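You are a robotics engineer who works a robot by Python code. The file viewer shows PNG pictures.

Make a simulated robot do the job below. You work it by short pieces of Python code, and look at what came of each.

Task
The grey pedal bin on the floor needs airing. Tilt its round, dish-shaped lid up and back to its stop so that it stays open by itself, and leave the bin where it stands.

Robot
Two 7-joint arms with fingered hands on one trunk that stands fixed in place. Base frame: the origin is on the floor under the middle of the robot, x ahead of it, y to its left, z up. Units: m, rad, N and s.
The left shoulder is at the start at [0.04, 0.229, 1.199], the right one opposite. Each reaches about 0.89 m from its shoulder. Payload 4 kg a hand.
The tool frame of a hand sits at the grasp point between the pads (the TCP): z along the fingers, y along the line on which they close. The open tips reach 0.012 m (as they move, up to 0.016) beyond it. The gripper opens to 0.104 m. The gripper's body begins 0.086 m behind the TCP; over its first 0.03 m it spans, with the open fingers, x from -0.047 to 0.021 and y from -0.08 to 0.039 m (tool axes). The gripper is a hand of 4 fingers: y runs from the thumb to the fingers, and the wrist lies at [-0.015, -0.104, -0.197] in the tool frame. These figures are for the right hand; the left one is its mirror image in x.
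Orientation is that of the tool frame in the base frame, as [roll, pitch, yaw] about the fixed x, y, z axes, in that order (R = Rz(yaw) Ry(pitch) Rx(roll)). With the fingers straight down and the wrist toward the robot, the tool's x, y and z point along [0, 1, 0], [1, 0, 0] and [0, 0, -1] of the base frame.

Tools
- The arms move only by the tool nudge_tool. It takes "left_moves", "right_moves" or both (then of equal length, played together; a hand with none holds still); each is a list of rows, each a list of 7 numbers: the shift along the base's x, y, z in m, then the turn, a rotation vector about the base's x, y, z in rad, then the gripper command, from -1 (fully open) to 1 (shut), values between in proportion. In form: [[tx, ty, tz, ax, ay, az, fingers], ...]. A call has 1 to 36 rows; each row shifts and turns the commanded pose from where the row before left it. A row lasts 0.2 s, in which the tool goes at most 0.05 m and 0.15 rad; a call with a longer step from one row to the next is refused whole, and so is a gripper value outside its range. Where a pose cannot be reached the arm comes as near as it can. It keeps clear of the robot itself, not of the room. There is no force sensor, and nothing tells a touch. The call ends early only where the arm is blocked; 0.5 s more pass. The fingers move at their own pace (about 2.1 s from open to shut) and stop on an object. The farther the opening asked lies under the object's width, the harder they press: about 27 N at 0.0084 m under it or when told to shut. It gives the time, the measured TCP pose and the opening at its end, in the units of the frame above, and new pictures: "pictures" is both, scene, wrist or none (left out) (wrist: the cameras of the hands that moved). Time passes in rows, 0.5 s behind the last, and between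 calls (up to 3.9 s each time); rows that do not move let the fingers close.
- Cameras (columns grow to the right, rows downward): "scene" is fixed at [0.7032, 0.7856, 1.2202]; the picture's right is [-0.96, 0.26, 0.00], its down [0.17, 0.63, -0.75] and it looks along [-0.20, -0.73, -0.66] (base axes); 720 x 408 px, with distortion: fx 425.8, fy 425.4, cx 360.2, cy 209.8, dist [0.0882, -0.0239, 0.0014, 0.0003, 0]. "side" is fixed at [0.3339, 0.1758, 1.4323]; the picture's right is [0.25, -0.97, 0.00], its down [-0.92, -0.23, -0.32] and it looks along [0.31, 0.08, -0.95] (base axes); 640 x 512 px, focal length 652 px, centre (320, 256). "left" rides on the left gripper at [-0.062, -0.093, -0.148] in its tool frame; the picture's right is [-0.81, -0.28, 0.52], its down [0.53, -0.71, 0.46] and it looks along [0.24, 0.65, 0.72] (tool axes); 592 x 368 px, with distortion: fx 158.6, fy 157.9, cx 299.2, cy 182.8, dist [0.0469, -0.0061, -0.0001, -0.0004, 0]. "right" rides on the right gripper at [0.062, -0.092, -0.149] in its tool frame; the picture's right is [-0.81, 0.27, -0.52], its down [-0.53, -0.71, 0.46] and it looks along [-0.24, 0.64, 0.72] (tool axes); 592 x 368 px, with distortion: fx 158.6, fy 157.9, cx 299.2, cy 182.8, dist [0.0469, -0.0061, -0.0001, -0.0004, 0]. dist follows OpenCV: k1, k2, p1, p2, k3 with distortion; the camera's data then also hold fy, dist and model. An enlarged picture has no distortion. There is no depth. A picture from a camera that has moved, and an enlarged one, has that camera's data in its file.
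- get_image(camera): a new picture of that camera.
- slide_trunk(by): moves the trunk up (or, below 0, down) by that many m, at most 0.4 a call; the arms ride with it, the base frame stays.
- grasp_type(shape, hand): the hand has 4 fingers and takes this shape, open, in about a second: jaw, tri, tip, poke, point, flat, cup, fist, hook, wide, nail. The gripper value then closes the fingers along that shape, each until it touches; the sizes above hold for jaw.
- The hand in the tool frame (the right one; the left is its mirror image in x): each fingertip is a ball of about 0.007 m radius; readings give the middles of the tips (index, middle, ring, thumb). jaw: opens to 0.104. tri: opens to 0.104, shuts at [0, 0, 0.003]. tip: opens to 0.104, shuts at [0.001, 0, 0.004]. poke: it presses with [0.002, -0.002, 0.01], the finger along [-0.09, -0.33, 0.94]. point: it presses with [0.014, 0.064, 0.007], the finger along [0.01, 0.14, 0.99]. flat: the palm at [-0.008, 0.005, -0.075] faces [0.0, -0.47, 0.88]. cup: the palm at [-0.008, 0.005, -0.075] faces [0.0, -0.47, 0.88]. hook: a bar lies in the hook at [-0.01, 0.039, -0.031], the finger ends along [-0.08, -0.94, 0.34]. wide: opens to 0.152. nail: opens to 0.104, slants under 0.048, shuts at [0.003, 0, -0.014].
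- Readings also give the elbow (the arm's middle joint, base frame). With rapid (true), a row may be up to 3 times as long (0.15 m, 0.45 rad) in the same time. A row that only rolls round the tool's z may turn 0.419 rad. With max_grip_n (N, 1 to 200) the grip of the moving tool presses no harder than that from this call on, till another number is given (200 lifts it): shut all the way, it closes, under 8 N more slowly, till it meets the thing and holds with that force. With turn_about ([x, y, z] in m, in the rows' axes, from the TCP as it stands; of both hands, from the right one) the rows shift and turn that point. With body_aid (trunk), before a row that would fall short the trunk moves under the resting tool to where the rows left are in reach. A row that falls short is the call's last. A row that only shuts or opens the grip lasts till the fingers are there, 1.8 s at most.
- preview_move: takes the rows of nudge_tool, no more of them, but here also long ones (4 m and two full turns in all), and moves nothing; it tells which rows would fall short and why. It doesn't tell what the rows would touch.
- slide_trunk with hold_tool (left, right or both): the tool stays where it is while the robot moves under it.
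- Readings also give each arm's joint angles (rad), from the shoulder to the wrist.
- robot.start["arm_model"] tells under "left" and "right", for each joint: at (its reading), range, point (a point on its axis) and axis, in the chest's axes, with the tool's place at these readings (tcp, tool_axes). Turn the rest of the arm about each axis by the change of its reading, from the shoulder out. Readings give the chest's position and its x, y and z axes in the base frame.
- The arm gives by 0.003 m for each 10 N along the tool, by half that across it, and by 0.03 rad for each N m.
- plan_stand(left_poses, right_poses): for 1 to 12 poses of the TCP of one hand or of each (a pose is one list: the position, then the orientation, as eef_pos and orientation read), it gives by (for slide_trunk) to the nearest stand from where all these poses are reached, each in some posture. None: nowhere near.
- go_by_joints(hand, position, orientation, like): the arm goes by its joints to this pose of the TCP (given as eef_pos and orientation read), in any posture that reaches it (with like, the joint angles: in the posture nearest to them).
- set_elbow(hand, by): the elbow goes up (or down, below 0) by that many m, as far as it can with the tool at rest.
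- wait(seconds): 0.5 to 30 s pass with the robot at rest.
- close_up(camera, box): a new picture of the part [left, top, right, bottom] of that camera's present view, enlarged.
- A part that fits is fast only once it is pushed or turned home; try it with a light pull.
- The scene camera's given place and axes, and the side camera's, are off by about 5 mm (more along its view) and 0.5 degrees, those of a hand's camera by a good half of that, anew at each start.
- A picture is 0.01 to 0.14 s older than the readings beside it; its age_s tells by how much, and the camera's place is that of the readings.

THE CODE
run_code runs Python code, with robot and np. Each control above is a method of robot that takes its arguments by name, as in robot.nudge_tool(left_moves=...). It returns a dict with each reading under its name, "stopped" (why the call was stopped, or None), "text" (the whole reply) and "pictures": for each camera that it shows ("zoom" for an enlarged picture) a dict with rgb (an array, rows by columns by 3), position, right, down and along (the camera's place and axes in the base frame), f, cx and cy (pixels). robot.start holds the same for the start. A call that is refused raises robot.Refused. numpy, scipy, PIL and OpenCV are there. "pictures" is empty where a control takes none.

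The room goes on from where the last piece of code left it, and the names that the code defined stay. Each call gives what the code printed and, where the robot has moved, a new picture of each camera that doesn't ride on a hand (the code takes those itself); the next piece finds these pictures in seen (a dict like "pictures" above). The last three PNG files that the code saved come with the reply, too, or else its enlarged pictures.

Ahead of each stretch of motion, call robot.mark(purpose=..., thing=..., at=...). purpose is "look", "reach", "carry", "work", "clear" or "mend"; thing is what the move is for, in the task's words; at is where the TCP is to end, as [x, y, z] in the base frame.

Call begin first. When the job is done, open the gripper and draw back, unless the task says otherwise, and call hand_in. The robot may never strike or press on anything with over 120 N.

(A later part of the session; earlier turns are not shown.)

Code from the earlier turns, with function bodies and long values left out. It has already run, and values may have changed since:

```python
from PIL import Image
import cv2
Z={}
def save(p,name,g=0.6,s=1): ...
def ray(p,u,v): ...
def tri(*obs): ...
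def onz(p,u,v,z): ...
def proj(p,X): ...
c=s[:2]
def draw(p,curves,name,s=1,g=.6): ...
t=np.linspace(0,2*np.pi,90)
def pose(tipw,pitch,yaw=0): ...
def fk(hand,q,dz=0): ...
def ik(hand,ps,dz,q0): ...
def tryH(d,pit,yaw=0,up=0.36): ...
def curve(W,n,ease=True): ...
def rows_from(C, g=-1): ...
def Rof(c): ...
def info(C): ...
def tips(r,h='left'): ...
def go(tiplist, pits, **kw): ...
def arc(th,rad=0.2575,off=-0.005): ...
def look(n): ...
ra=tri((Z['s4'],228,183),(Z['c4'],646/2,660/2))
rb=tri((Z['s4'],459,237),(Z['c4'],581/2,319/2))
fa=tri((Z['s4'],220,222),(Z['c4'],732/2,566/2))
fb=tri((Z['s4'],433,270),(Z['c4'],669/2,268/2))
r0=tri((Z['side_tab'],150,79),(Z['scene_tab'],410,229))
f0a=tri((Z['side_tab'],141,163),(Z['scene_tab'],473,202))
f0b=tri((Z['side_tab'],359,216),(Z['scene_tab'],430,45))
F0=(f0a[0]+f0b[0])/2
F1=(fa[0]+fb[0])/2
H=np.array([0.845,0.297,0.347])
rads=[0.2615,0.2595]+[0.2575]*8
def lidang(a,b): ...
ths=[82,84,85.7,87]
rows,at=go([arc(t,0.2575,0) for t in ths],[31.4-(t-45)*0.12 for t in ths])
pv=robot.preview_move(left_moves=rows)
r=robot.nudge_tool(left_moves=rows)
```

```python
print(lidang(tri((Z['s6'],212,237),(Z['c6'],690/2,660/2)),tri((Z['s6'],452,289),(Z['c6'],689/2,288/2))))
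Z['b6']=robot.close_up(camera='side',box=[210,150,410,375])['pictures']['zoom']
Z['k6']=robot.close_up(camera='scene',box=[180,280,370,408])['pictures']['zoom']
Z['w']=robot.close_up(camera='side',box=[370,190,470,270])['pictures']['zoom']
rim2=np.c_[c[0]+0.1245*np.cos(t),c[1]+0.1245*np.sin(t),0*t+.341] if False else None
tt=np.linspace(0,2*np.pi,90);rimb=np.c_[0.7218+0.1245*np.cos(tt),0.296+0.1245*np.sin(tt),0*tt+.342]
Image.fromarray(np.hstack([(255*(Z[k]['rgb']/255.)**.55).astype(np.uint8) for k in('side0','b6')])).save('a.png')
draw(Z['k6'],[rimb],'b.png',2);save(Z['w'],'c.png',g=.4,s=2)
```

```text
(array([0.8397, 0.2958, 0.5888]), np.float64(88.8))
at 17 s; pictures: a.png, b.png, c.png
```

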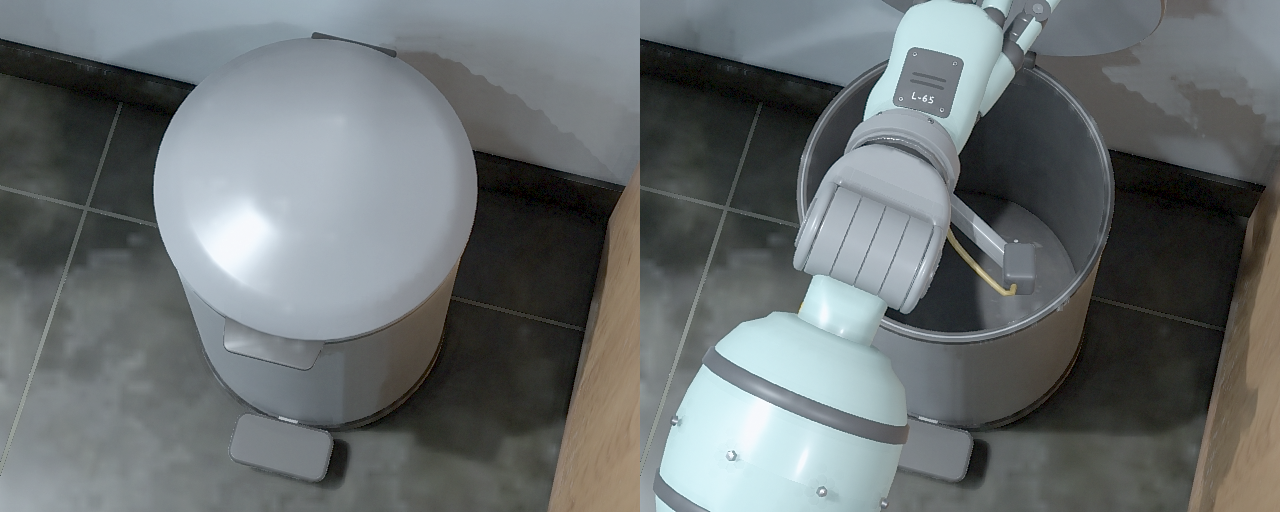

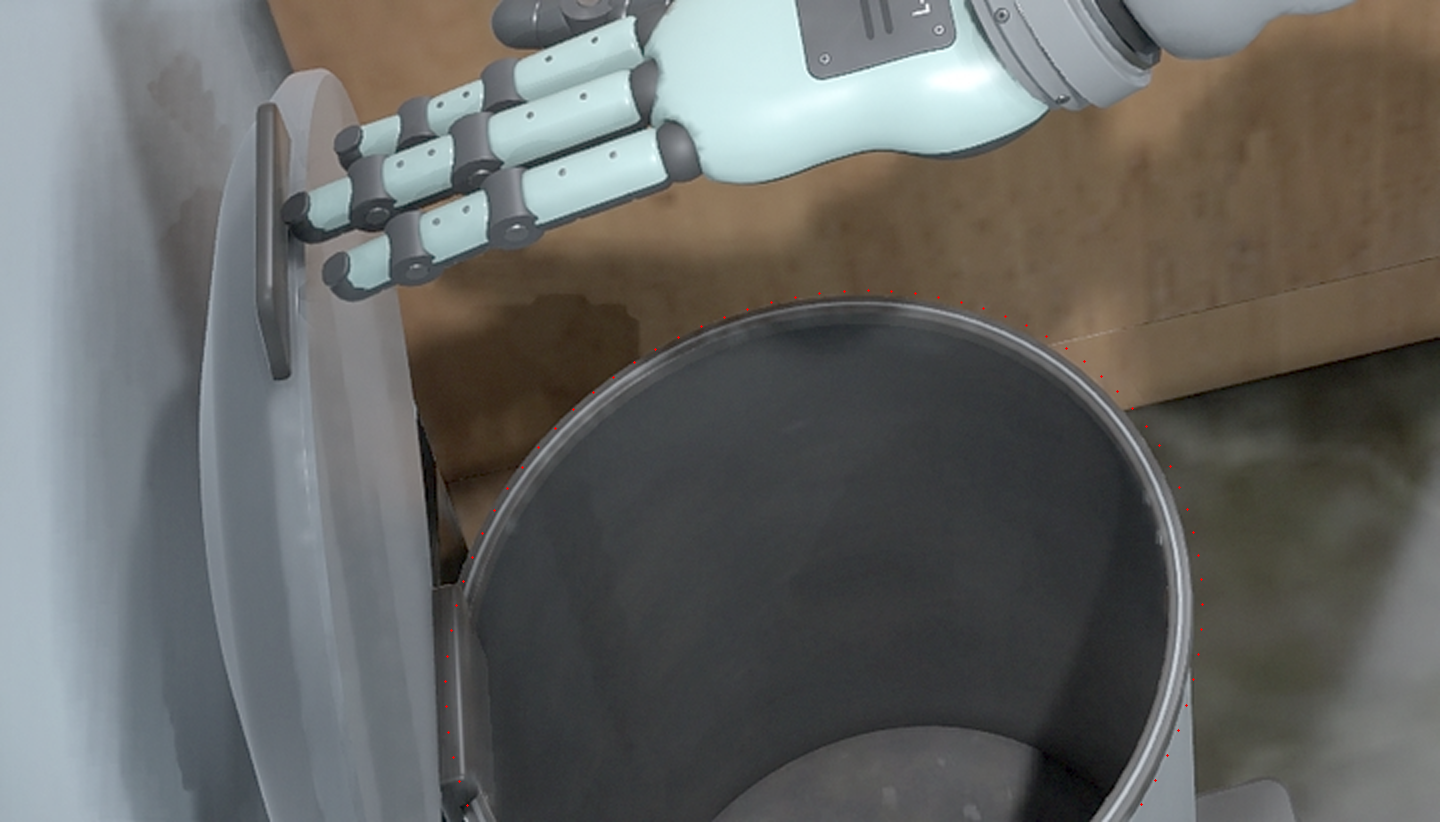

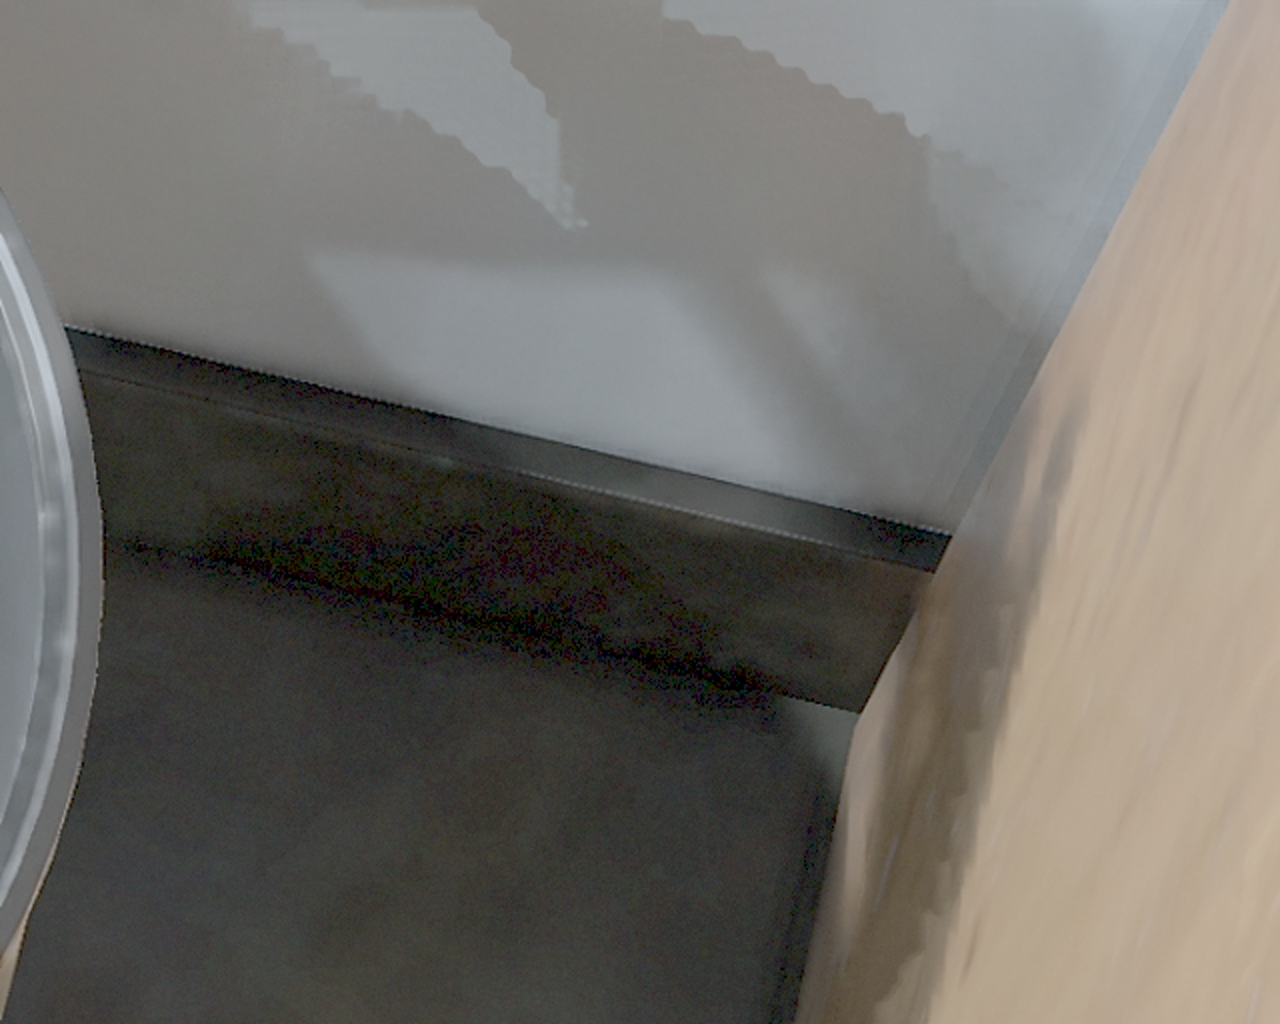

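```python
print(onz(Z['w'],430,356,-0.005))
def step(ths,n):
    global r
    rows,at=go([arc(t,0.2585,0) for t in ths],[31.4-(t-45)*0.12 for t in ths])
    pv=robot.preview_move(left_moves=rows);assert pv['text'].startswith('every'),pv['text']
    robot.mark(purpose='work',thing='lid of the pedal bin',at=at)
    r=robot.nudge_tool(left_moves=rows);print(r['left_fingertips'],r['stopped'],r['left_eef_pos'],np.round(at,4));print(tips(r).round(4))
    look(n)
    Z['b'+n]=robot.close_up(camera='side',box=[210,150,410,375])['pictures']['zoom']
    Z['k'+n]=robot.close_up(camera='scene',box=[180,280,370,408])['pictures']['zoom']
    g=lambda k:cv2.cvtColor((255*(Z[k]['rgb']/255.)**.55).astype(np.uint8),cv2.COLOR_RGB2GRAY)
    Image.fromarray(cv2.resize(np.dstack([g('k6'),g('k'+n),g('k'+n)]),None,fx=2,fy=2)).save('a.png')
step([88.5,90,91],'7')
```

```text
[ 0.88962299  0.03466029 -0.005     ]
[[-0.0109, 0.0944, -0.0206], [0.011, 0.1061, -0.0194], [0.0309, 0.097, -0.0232], [-0.0417, 0.0567, -0.0469]] None [0.7627, 0.2871, 0.5409] [0.7621 0.2867 0.5412]
[[0.8384 0.2764 0.601 ]
 [0.8495 0.2983 0.605 ]
 [0.8396 0.3182 0.6043]
 [0.7929 0.2456 0.6081]]
at 18 s; pictures: scene, side, b.png, c.png, a.png
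```

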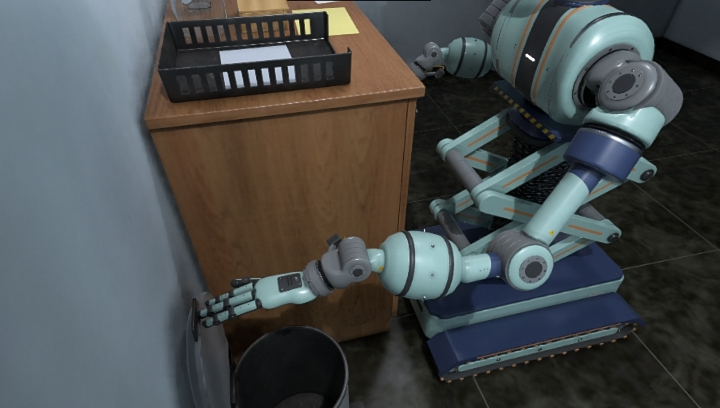

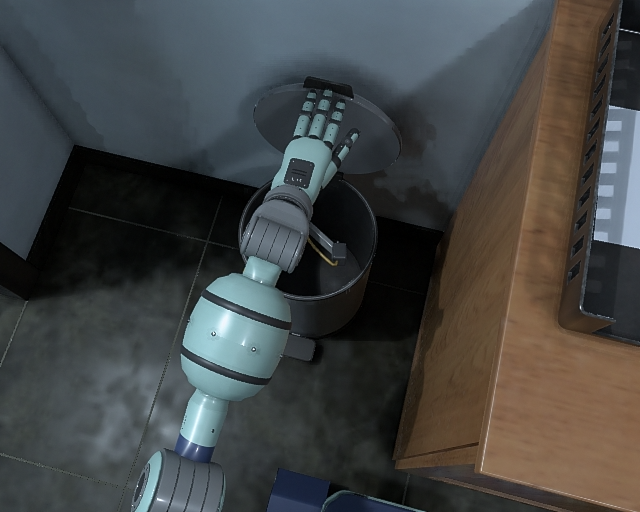

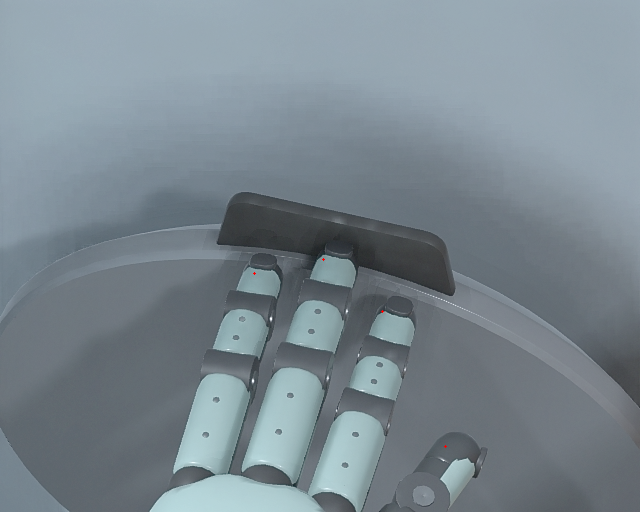

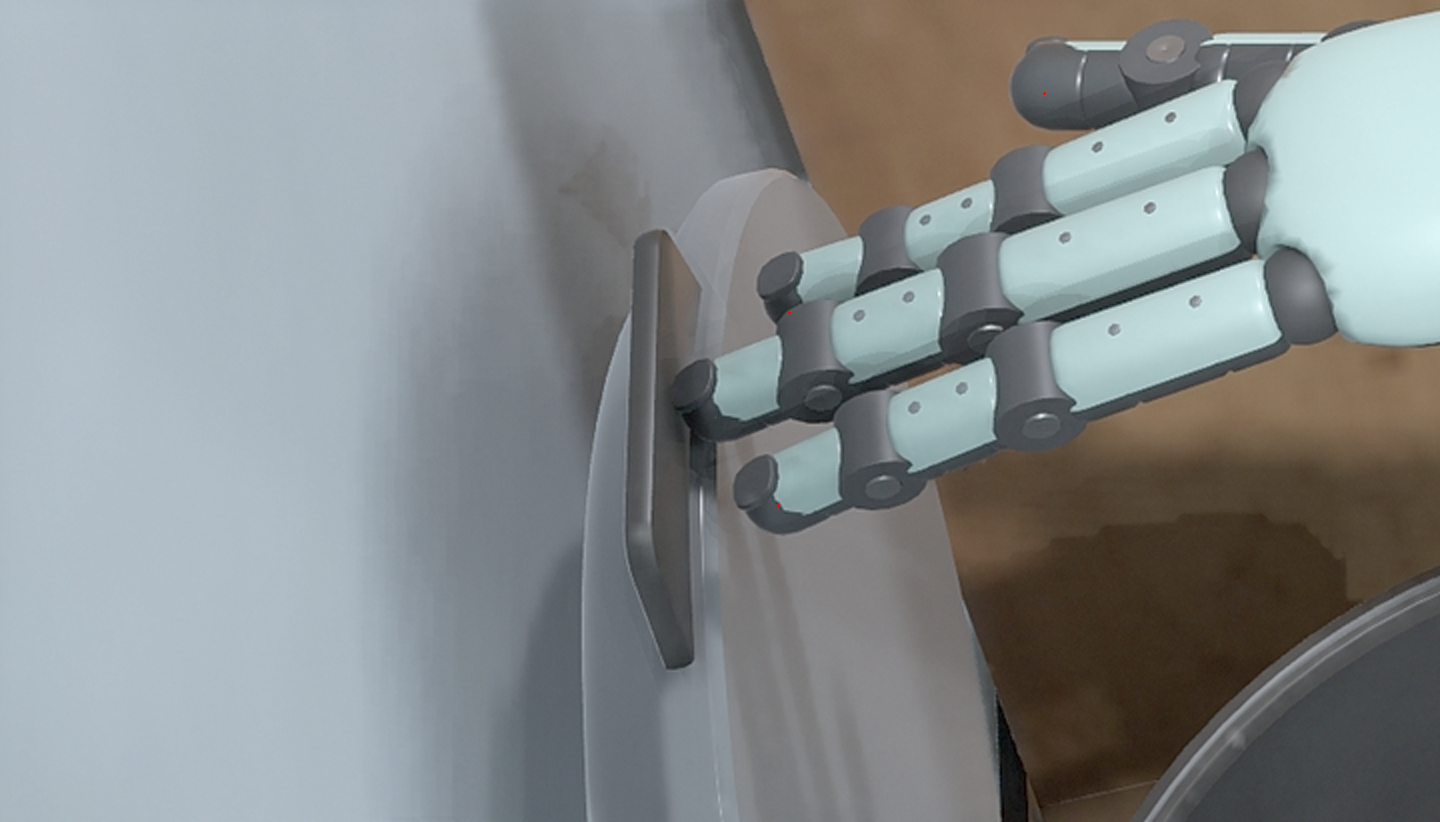

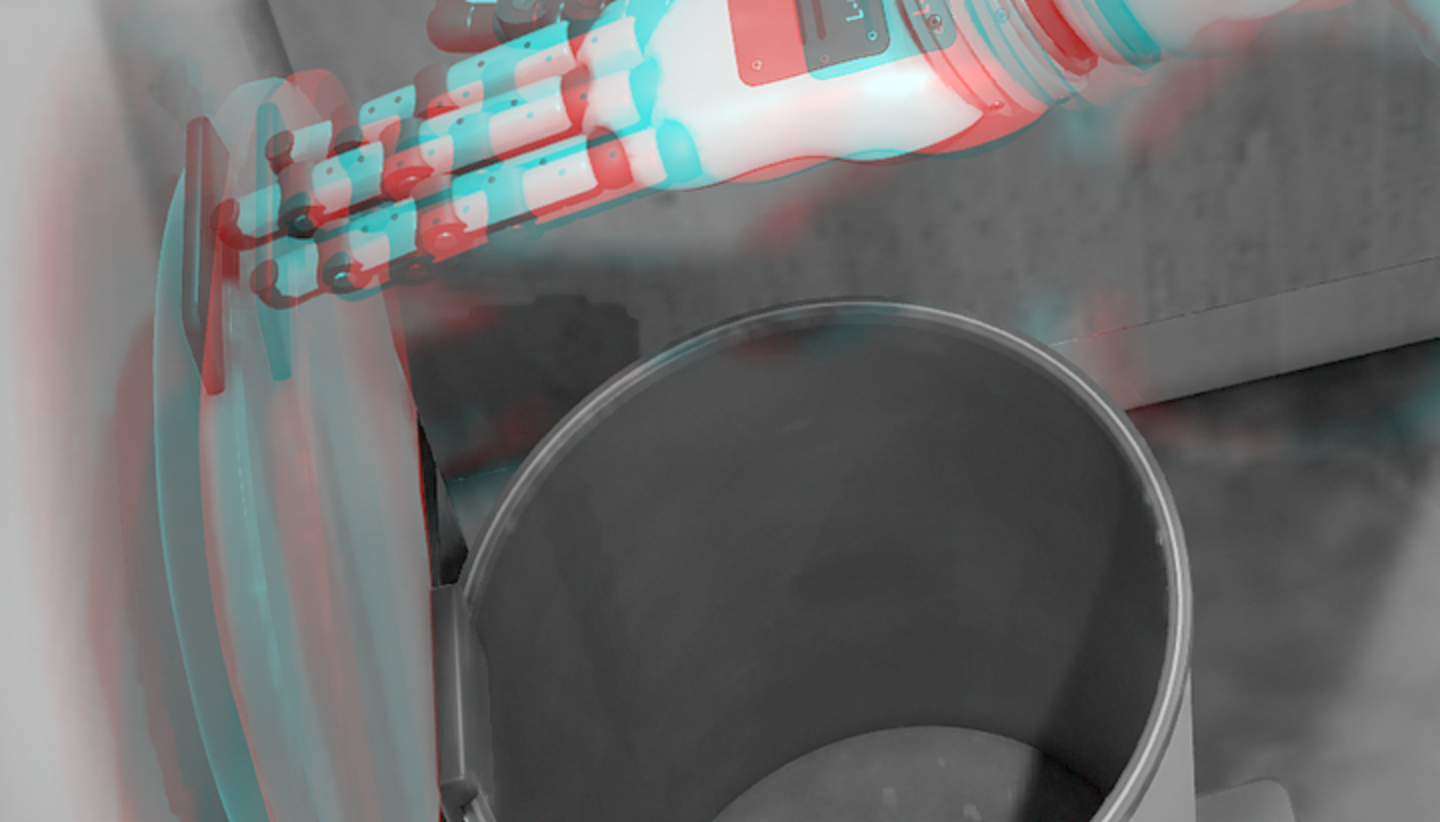

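```python
step([92.3,93.6,94.5],'8')
```

```text
[[-0.0109, 0.0944, -0.0206], [0.012, 0.1038, -0.0171], [0.0309, 0.097, -0.0232], [-0.0417, 0.0567, -0.0469]] None [0.777, 0.2855, 0.5452] [0.7774 0.2867 0.541 ]
[[0.8525 0.2748 0.6055]
 [0.8624 0.2977 0.6066]
 [0.8536 0.3166 0.609 ]
 [0.8071 0.2439 0.6124]]
at 19 s; pictures: scene, side, b.png, c.png, a.png
```

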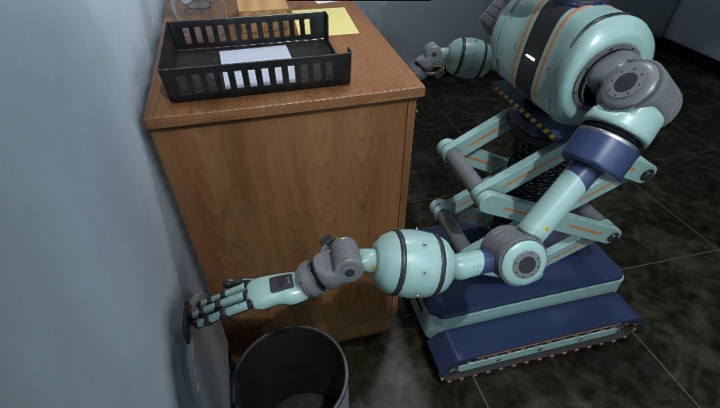

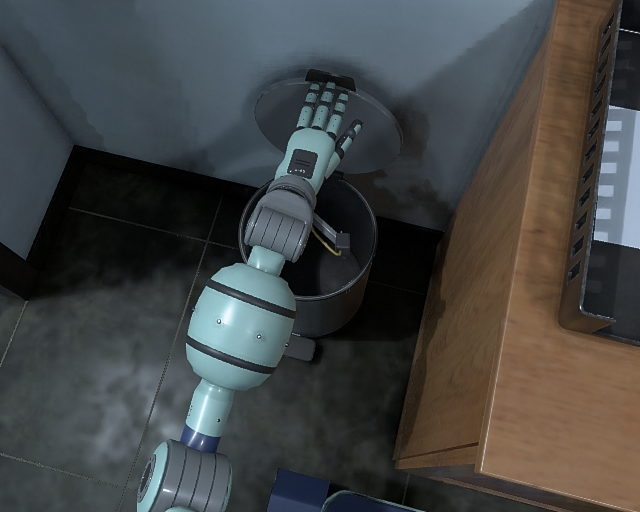

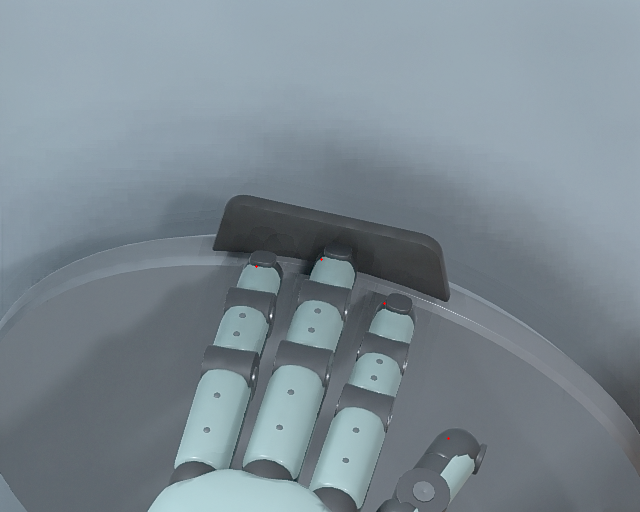

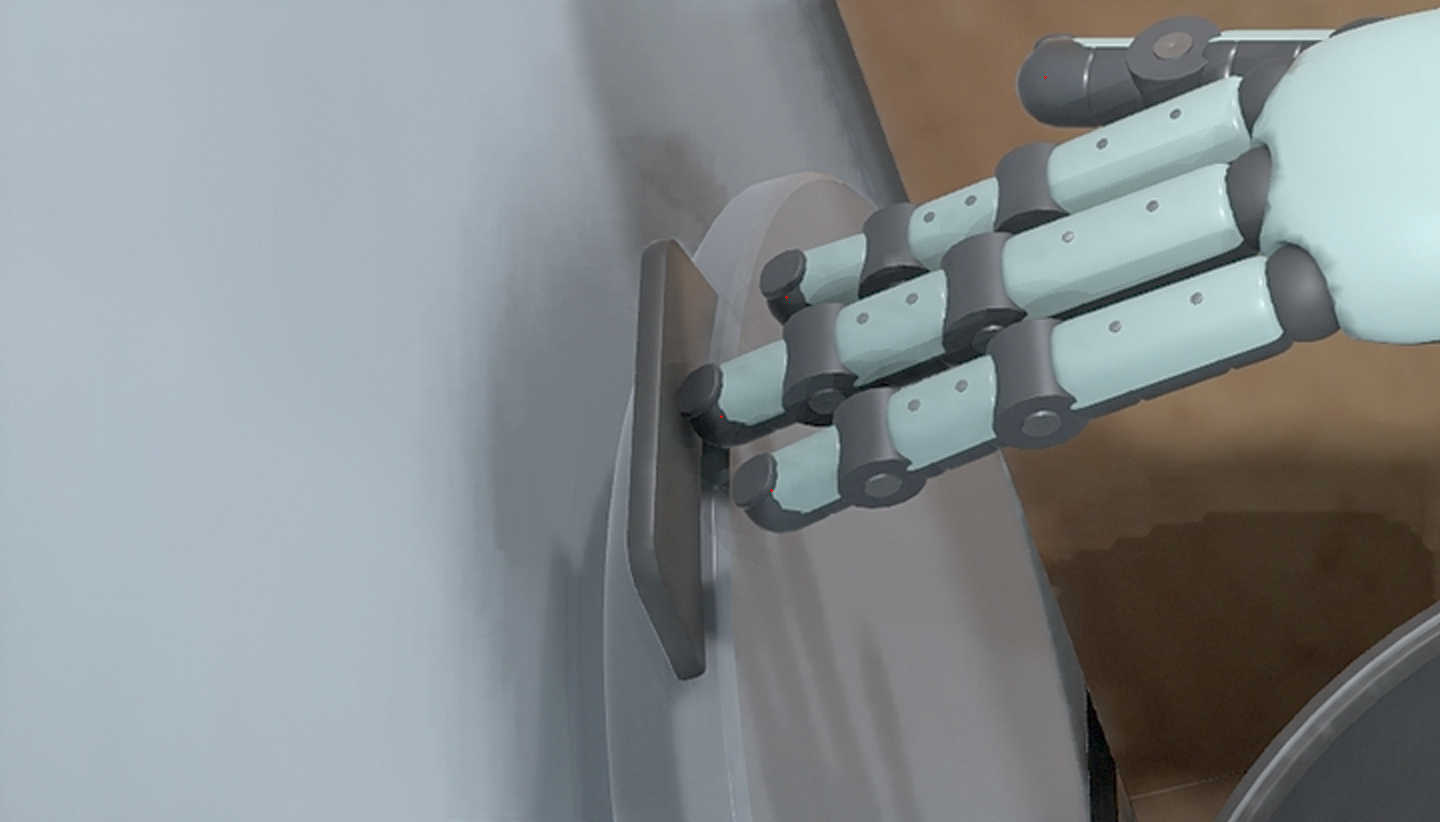

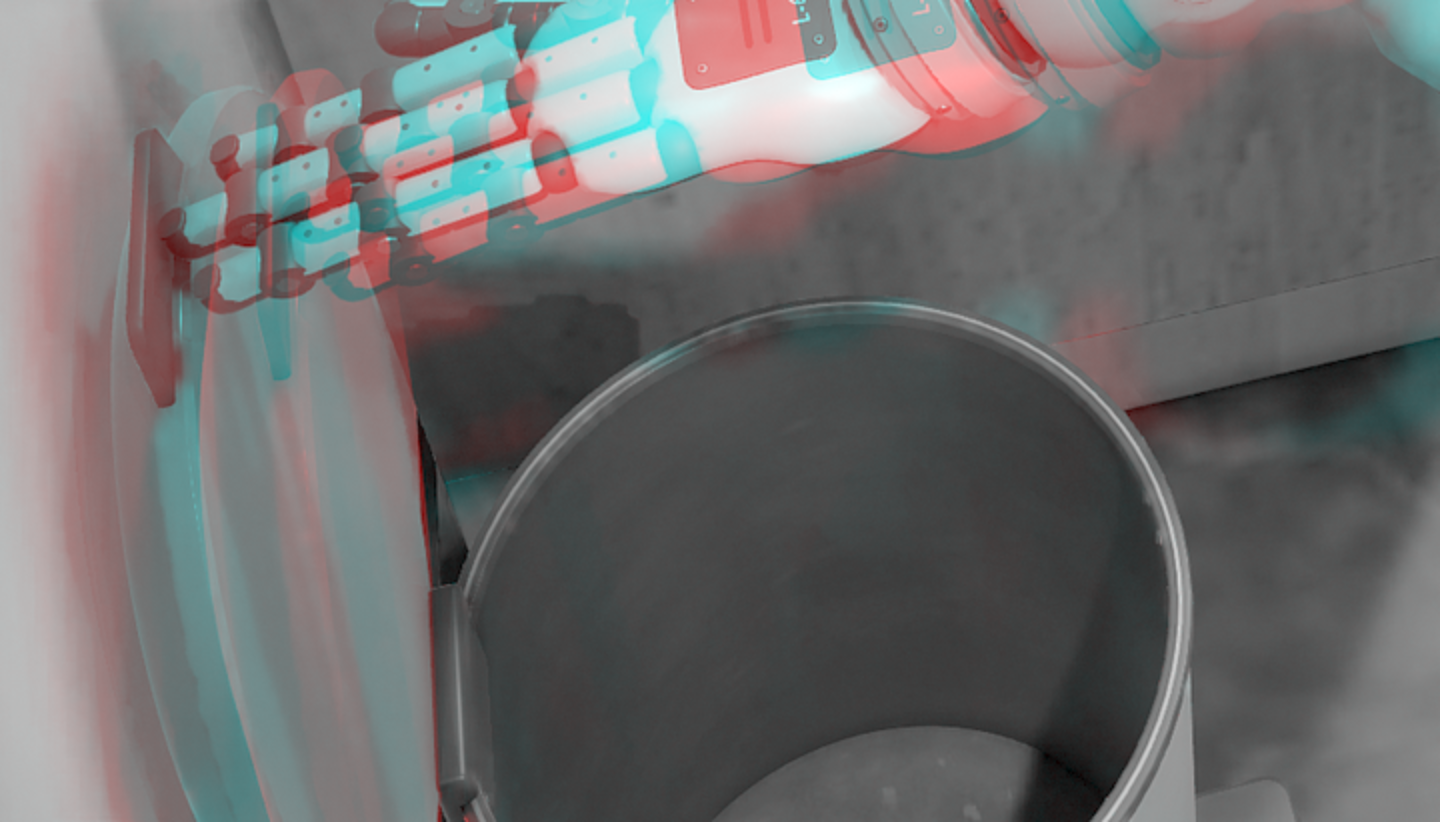

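```python
print(7,lidang(tri((Z['s7'],217,244),(Z['c7'],693/2,664/2)),tri((Z['s7'],455,295),(Z['c7'],701/2,288/2))))
print(8,lidang(tri((Z['s8'],212,249),(Z['c8'],705/2,675/2)),tri((Z['s8'],450,300),(Z['c8'],718/2,295/2))))
def ony(p,u,v,y):
    o,d=ray(p,u,v);return o+d*(y-o[1])/d[1]
for v,u in [(300,117),(420,110),(550,119),(700,150)]: print(ony(Z['k8'],u/2,v/2,0.296).round(4))
print('wall',tri((Z['w'],951/2,536/2),(Z['l6'],974/2,495/2)), onz(Z['w'],951/2,536/2,0.075),onz(Z['w'],934/2,571/2,0.075))
Z['hz']=robot.close_up(camera='scene',box=[160,310,260,408])['pictures']['zoom'];save(Z['hz'],'a.png',s=2)
Z['lz']=robot.close_up(camera='left',box=[230,110,410,290])['pictures']['zoom'];save(Z['lz'],'b.png',s=2)
```

```text
7 (array([0.8562, 0.2957, 0.5891]), np.float64(92.6))
8 (array([0.8684, 0.2959, 0.5888]), np.float64(95.4))
[0.8847 0.296  0.5856]
[0.8998 0.296  0.5342]
[0.9137 0.296  0.4716]
[0.9262 0.296  0.3881]
wall (array([0.8909, 0.0346, 0.0846]), [0.0005, 0.0005]) [0.89437145 0.03339669 0.075     ] [0.88728241 0.03503644 0.075     ]
at 19 s; pictures: a.png, b.png
```

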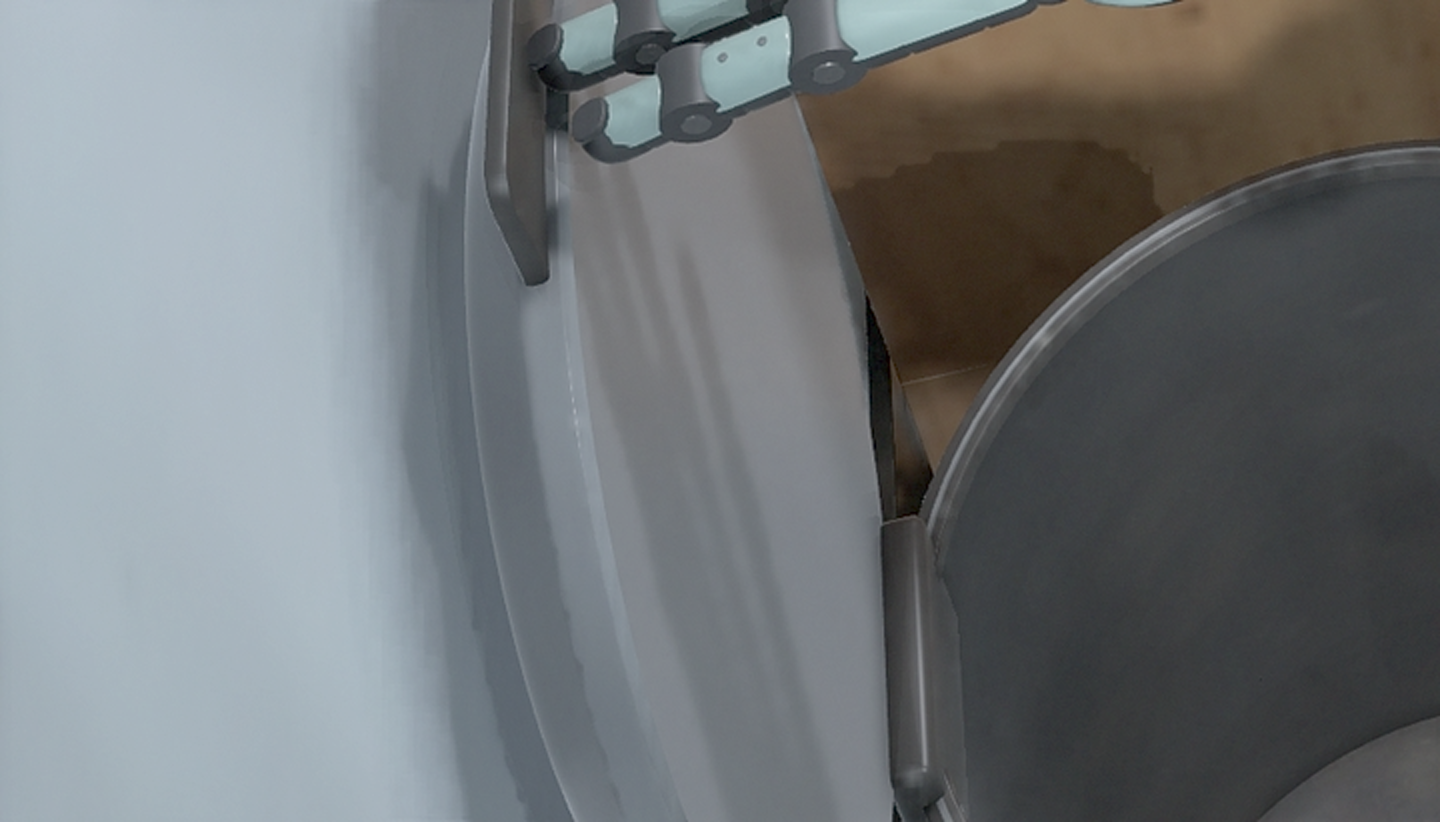

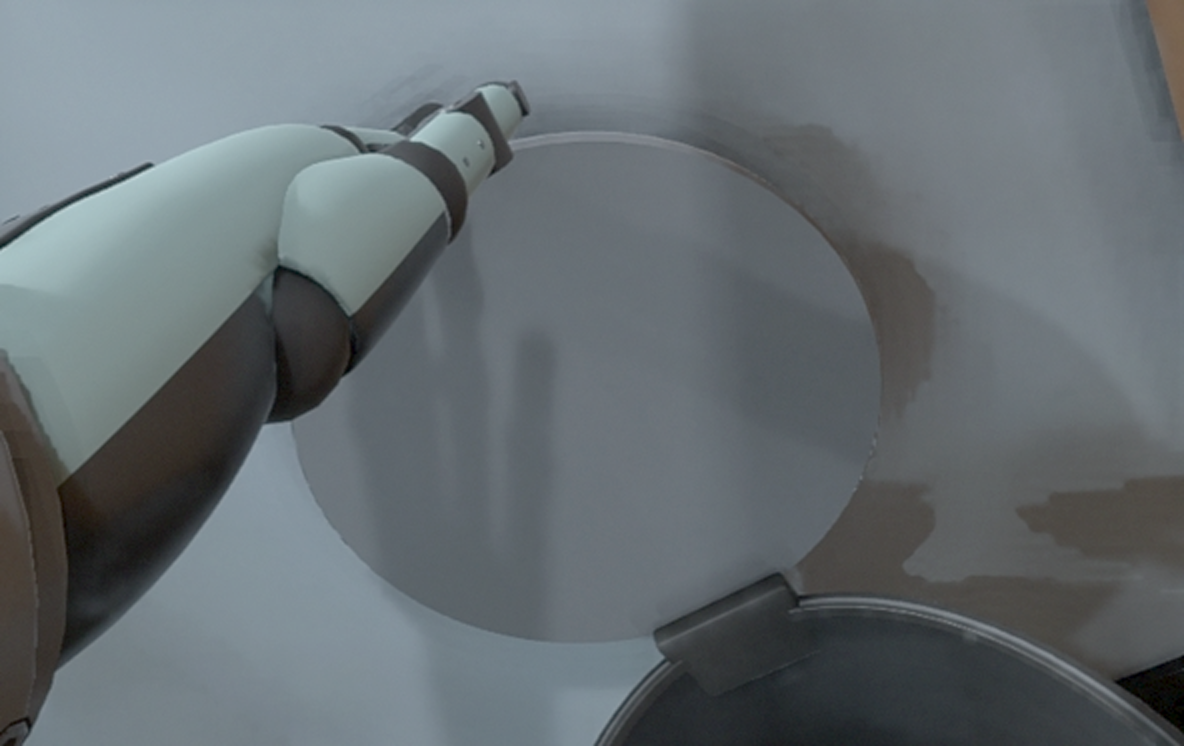

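```python
rows=[[0.003,0,-0.0003,0,0,0,-1],[0.002,0,-0.0002,0,0,0,-1]]
robot.mark(purpose='work',thing='lid of the pedal bin',at=[0.782,0.2865,0.541])
r=robot.nudge_tool(left_moves=rows);print(r['left_fingertips'],r['stopped'],r['left_eef_pos']);print(tips(r).round(4))
def cmp(k0,k1,name):
    g=lambda k:cv2.cvtColor((255*(Z[k]['rgb']/255.)**.55).astype(np.uint8),cv2.COLOR_RGB2GRAY)
    Image.fromarray(cv2.resize(np.dstack([g(k0),g(k1),g(k1)]),None,fx=2,fy=2)).save(name)
Z['k9']=robot.close_up(camera='scene',box=[180,280,370,408])['pictures']['zoom'];cmp('k8','k9','a.png')
Z['hz9']=robot.close_up(camera='scene',box=[160,310,260,408])['pictures']['zoom'];cmp('hz','hz9','b.png')
```

```text
[[-0.0109, 0.0944, -0.0206], [0.0097, 0.1028, -0.018], [0.0309, 0.097, -0.0232], [-0.0417, 0.0567, -0.0469]] None [0.7787, 0.2864, 0.5434]
[[0.853  0.2761 0.6052]
 [0.8615 0.2968 0.6068]
 [0.8538 0.3179 0.6087]
 [0.8077 0.245  0.6112]]
at 20 s; pictures: scene, side, a.png, b.png
```

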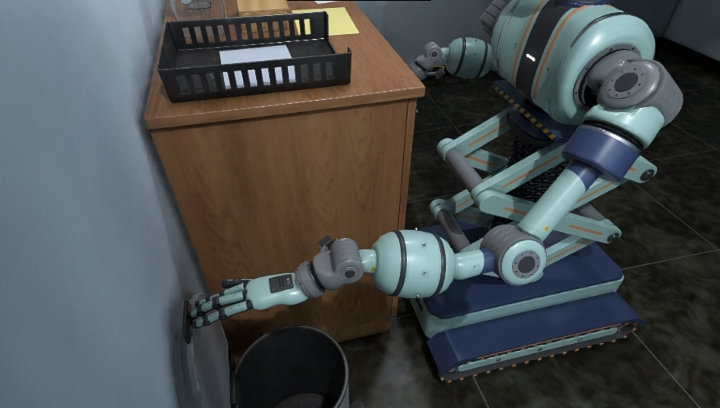

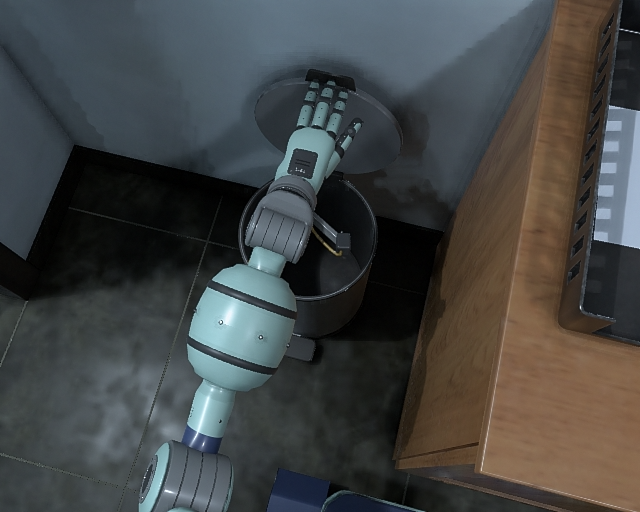

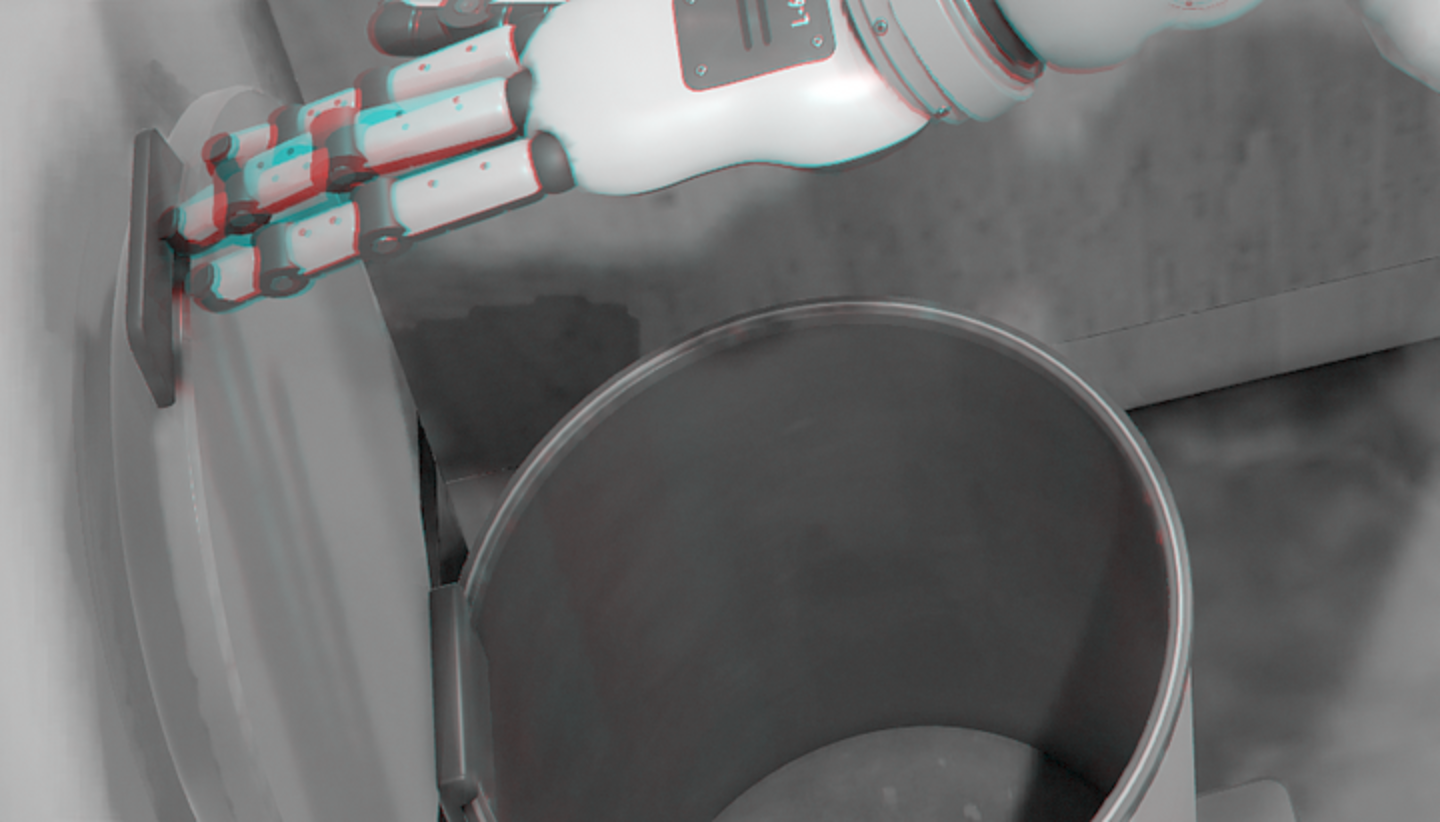

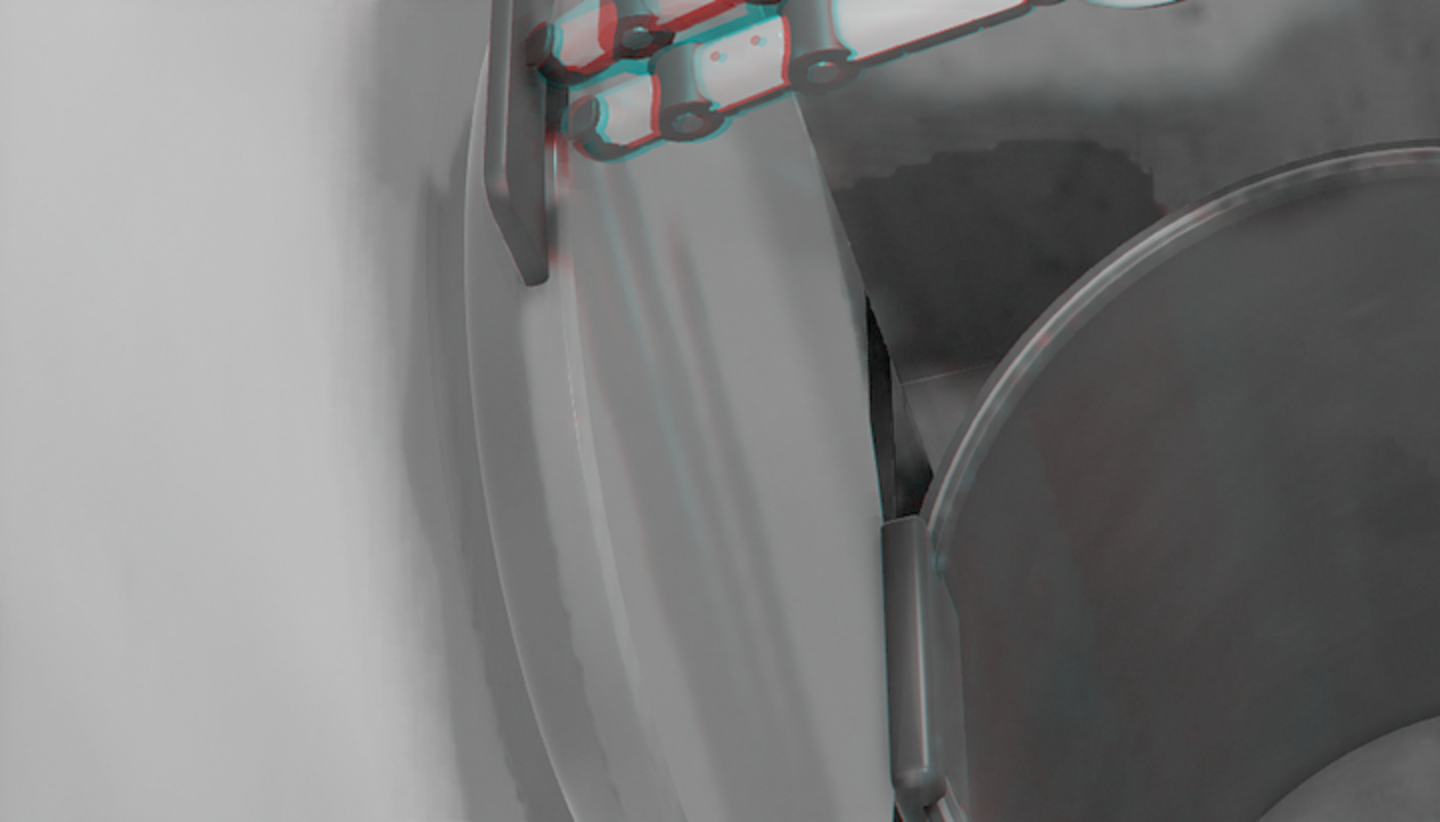

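```python
cur=list(r['left_eef_pos'])
xs=[0.008,0.018,0.032,0.044,0.046,0.046,0.04,0.026,0.012]
rows=[[-x,0,0.04*x,0,0,0,-1] for x in xs]
pv=robot.preview_move(left_moves=rows);print(pv['text']);assert pv['text'].startswith('every')
robot.mark(purpose='clear',thing='lid of the pedal bin',at=[0.782-sum(xs),0.2865,0.552])
r=robot.nudge_tool(left_moves=rows);print(r['text']);print(tips(r).round(4))
Z['k10']=robot.close_up(camera='scene',box=[180,280,370,408])['pictures']['zoom'];cmp('k9','k10','a.png')
Z['b10']=robot.close_up(camera='side',box=[210,150,410,375])['pictures']['zoom'];cmp('side0','b10','b.png')
Z['l10']=robot.get_image(camera='left')['pictures']['left'];save(Z['l10'],'c.png',s=2)
def shift(k0,k1,box):
    f=lambda k:cv2.GaussianBlur(cv2.cvtColor(Z[k]['rgb'],cv2.COLOR_RGB2GRAY).astype(np.float32),(0,0),1)[box[1]:box[3],box[0]:box[2]]
    W=np.eye(2,3,dtype=np.float32);cv2.findTransformECC(f(k0),f(k1),W,cv2.MOTION_TRANSLATION);return W[:,2].round(2)
for k in('k7','k8','k9','k10'): print(k,'rim front',shift('k6',k,(480,160,600,330)),'hinge',shift('k6',k,(222,285,250,400)))
for k in('k9','k10'): print(k,'tab',shift('k8',k,(58,140,85,210)))
```

```text
every row is in reach
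left fingertips at the last pose, as now bent (base frame): [[0.586, 0.275, 0.612], [0.595, 0.296, 0.613], [0.588, 0.318, 0.615], [0.541, 0.245, 0.619]]
time: 22.6
left_eef_pos: [0.51, 0.285, 0.553]
left_orientation: [2.7, 0.002, 1.574]
left_width: 0.0001
left_shape: flat
left_fingertips: [[-0.0109, 0.0944, -0.0206], [0.0111, 0.106, -0.0193], [0.0309, 0.097, -0.0232], [-0.0417, 0.0567, -0.0469]]
left_joint angles: [-0.066, 0.513, -0.045, 2.26, 0.173, -1.051, 0.41]
left_elbow: [0.0525, 0.3999, 0.5597]
right_eef_pos: [0.2224, -0.4785, 0.4928]
right_orientation: [-3.137, 0.0, 1.572]
right_width: 0.1032
right_shape: jaw
right_fingertips: [[0.0069, 0.0579, 0.0026], [-0.011, 0.059, 0.0045], [-0.0277, 0.0595, 0.0006], [-0.0001, -0.0587, 0.0017]]
right_joint angles: [-0.88, 0.403, 0.901, 2.309, 1.07, -1.127, -0.302]
right_elbow: [-0.185, -0.3863, 0.655]
left joints allow a turn about the tool's z of: [4.712, -0.873]
trunk travel left (down, up): [-0.069, 0.438]
chest position: [0.0116, 0.0005, 0.8616]
chest axes: [[0.9999, 0.0, -0.0129], [0.0, 1.0, 0.0], [0.0129, 0.0, 0.9999]]
[[0.5866 0.2745 0.612 ]
 [0.5975 0.2965 0.6157]
 [0.5877 0.3163 0.6154]
 [0.5413 0.2435 0.6197]]
k7 rim front [-0.12 -0.04] hinge [ 0.01 -0.01]
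k8 rim front [-0.05  0.06] hinge [ 0.01 -0.  ]
k9 rim front [ 0.37 -0.01] hinge [0.38 0.02]
k10 rim front [0.56 0.36] hinge [ 0.41 -0.04]
k9 tab [-0.19 -0.11]
k10 tab [0.04 0.25]
at 23 s; pictures: scene, side, a.png, b.png, c.png
```

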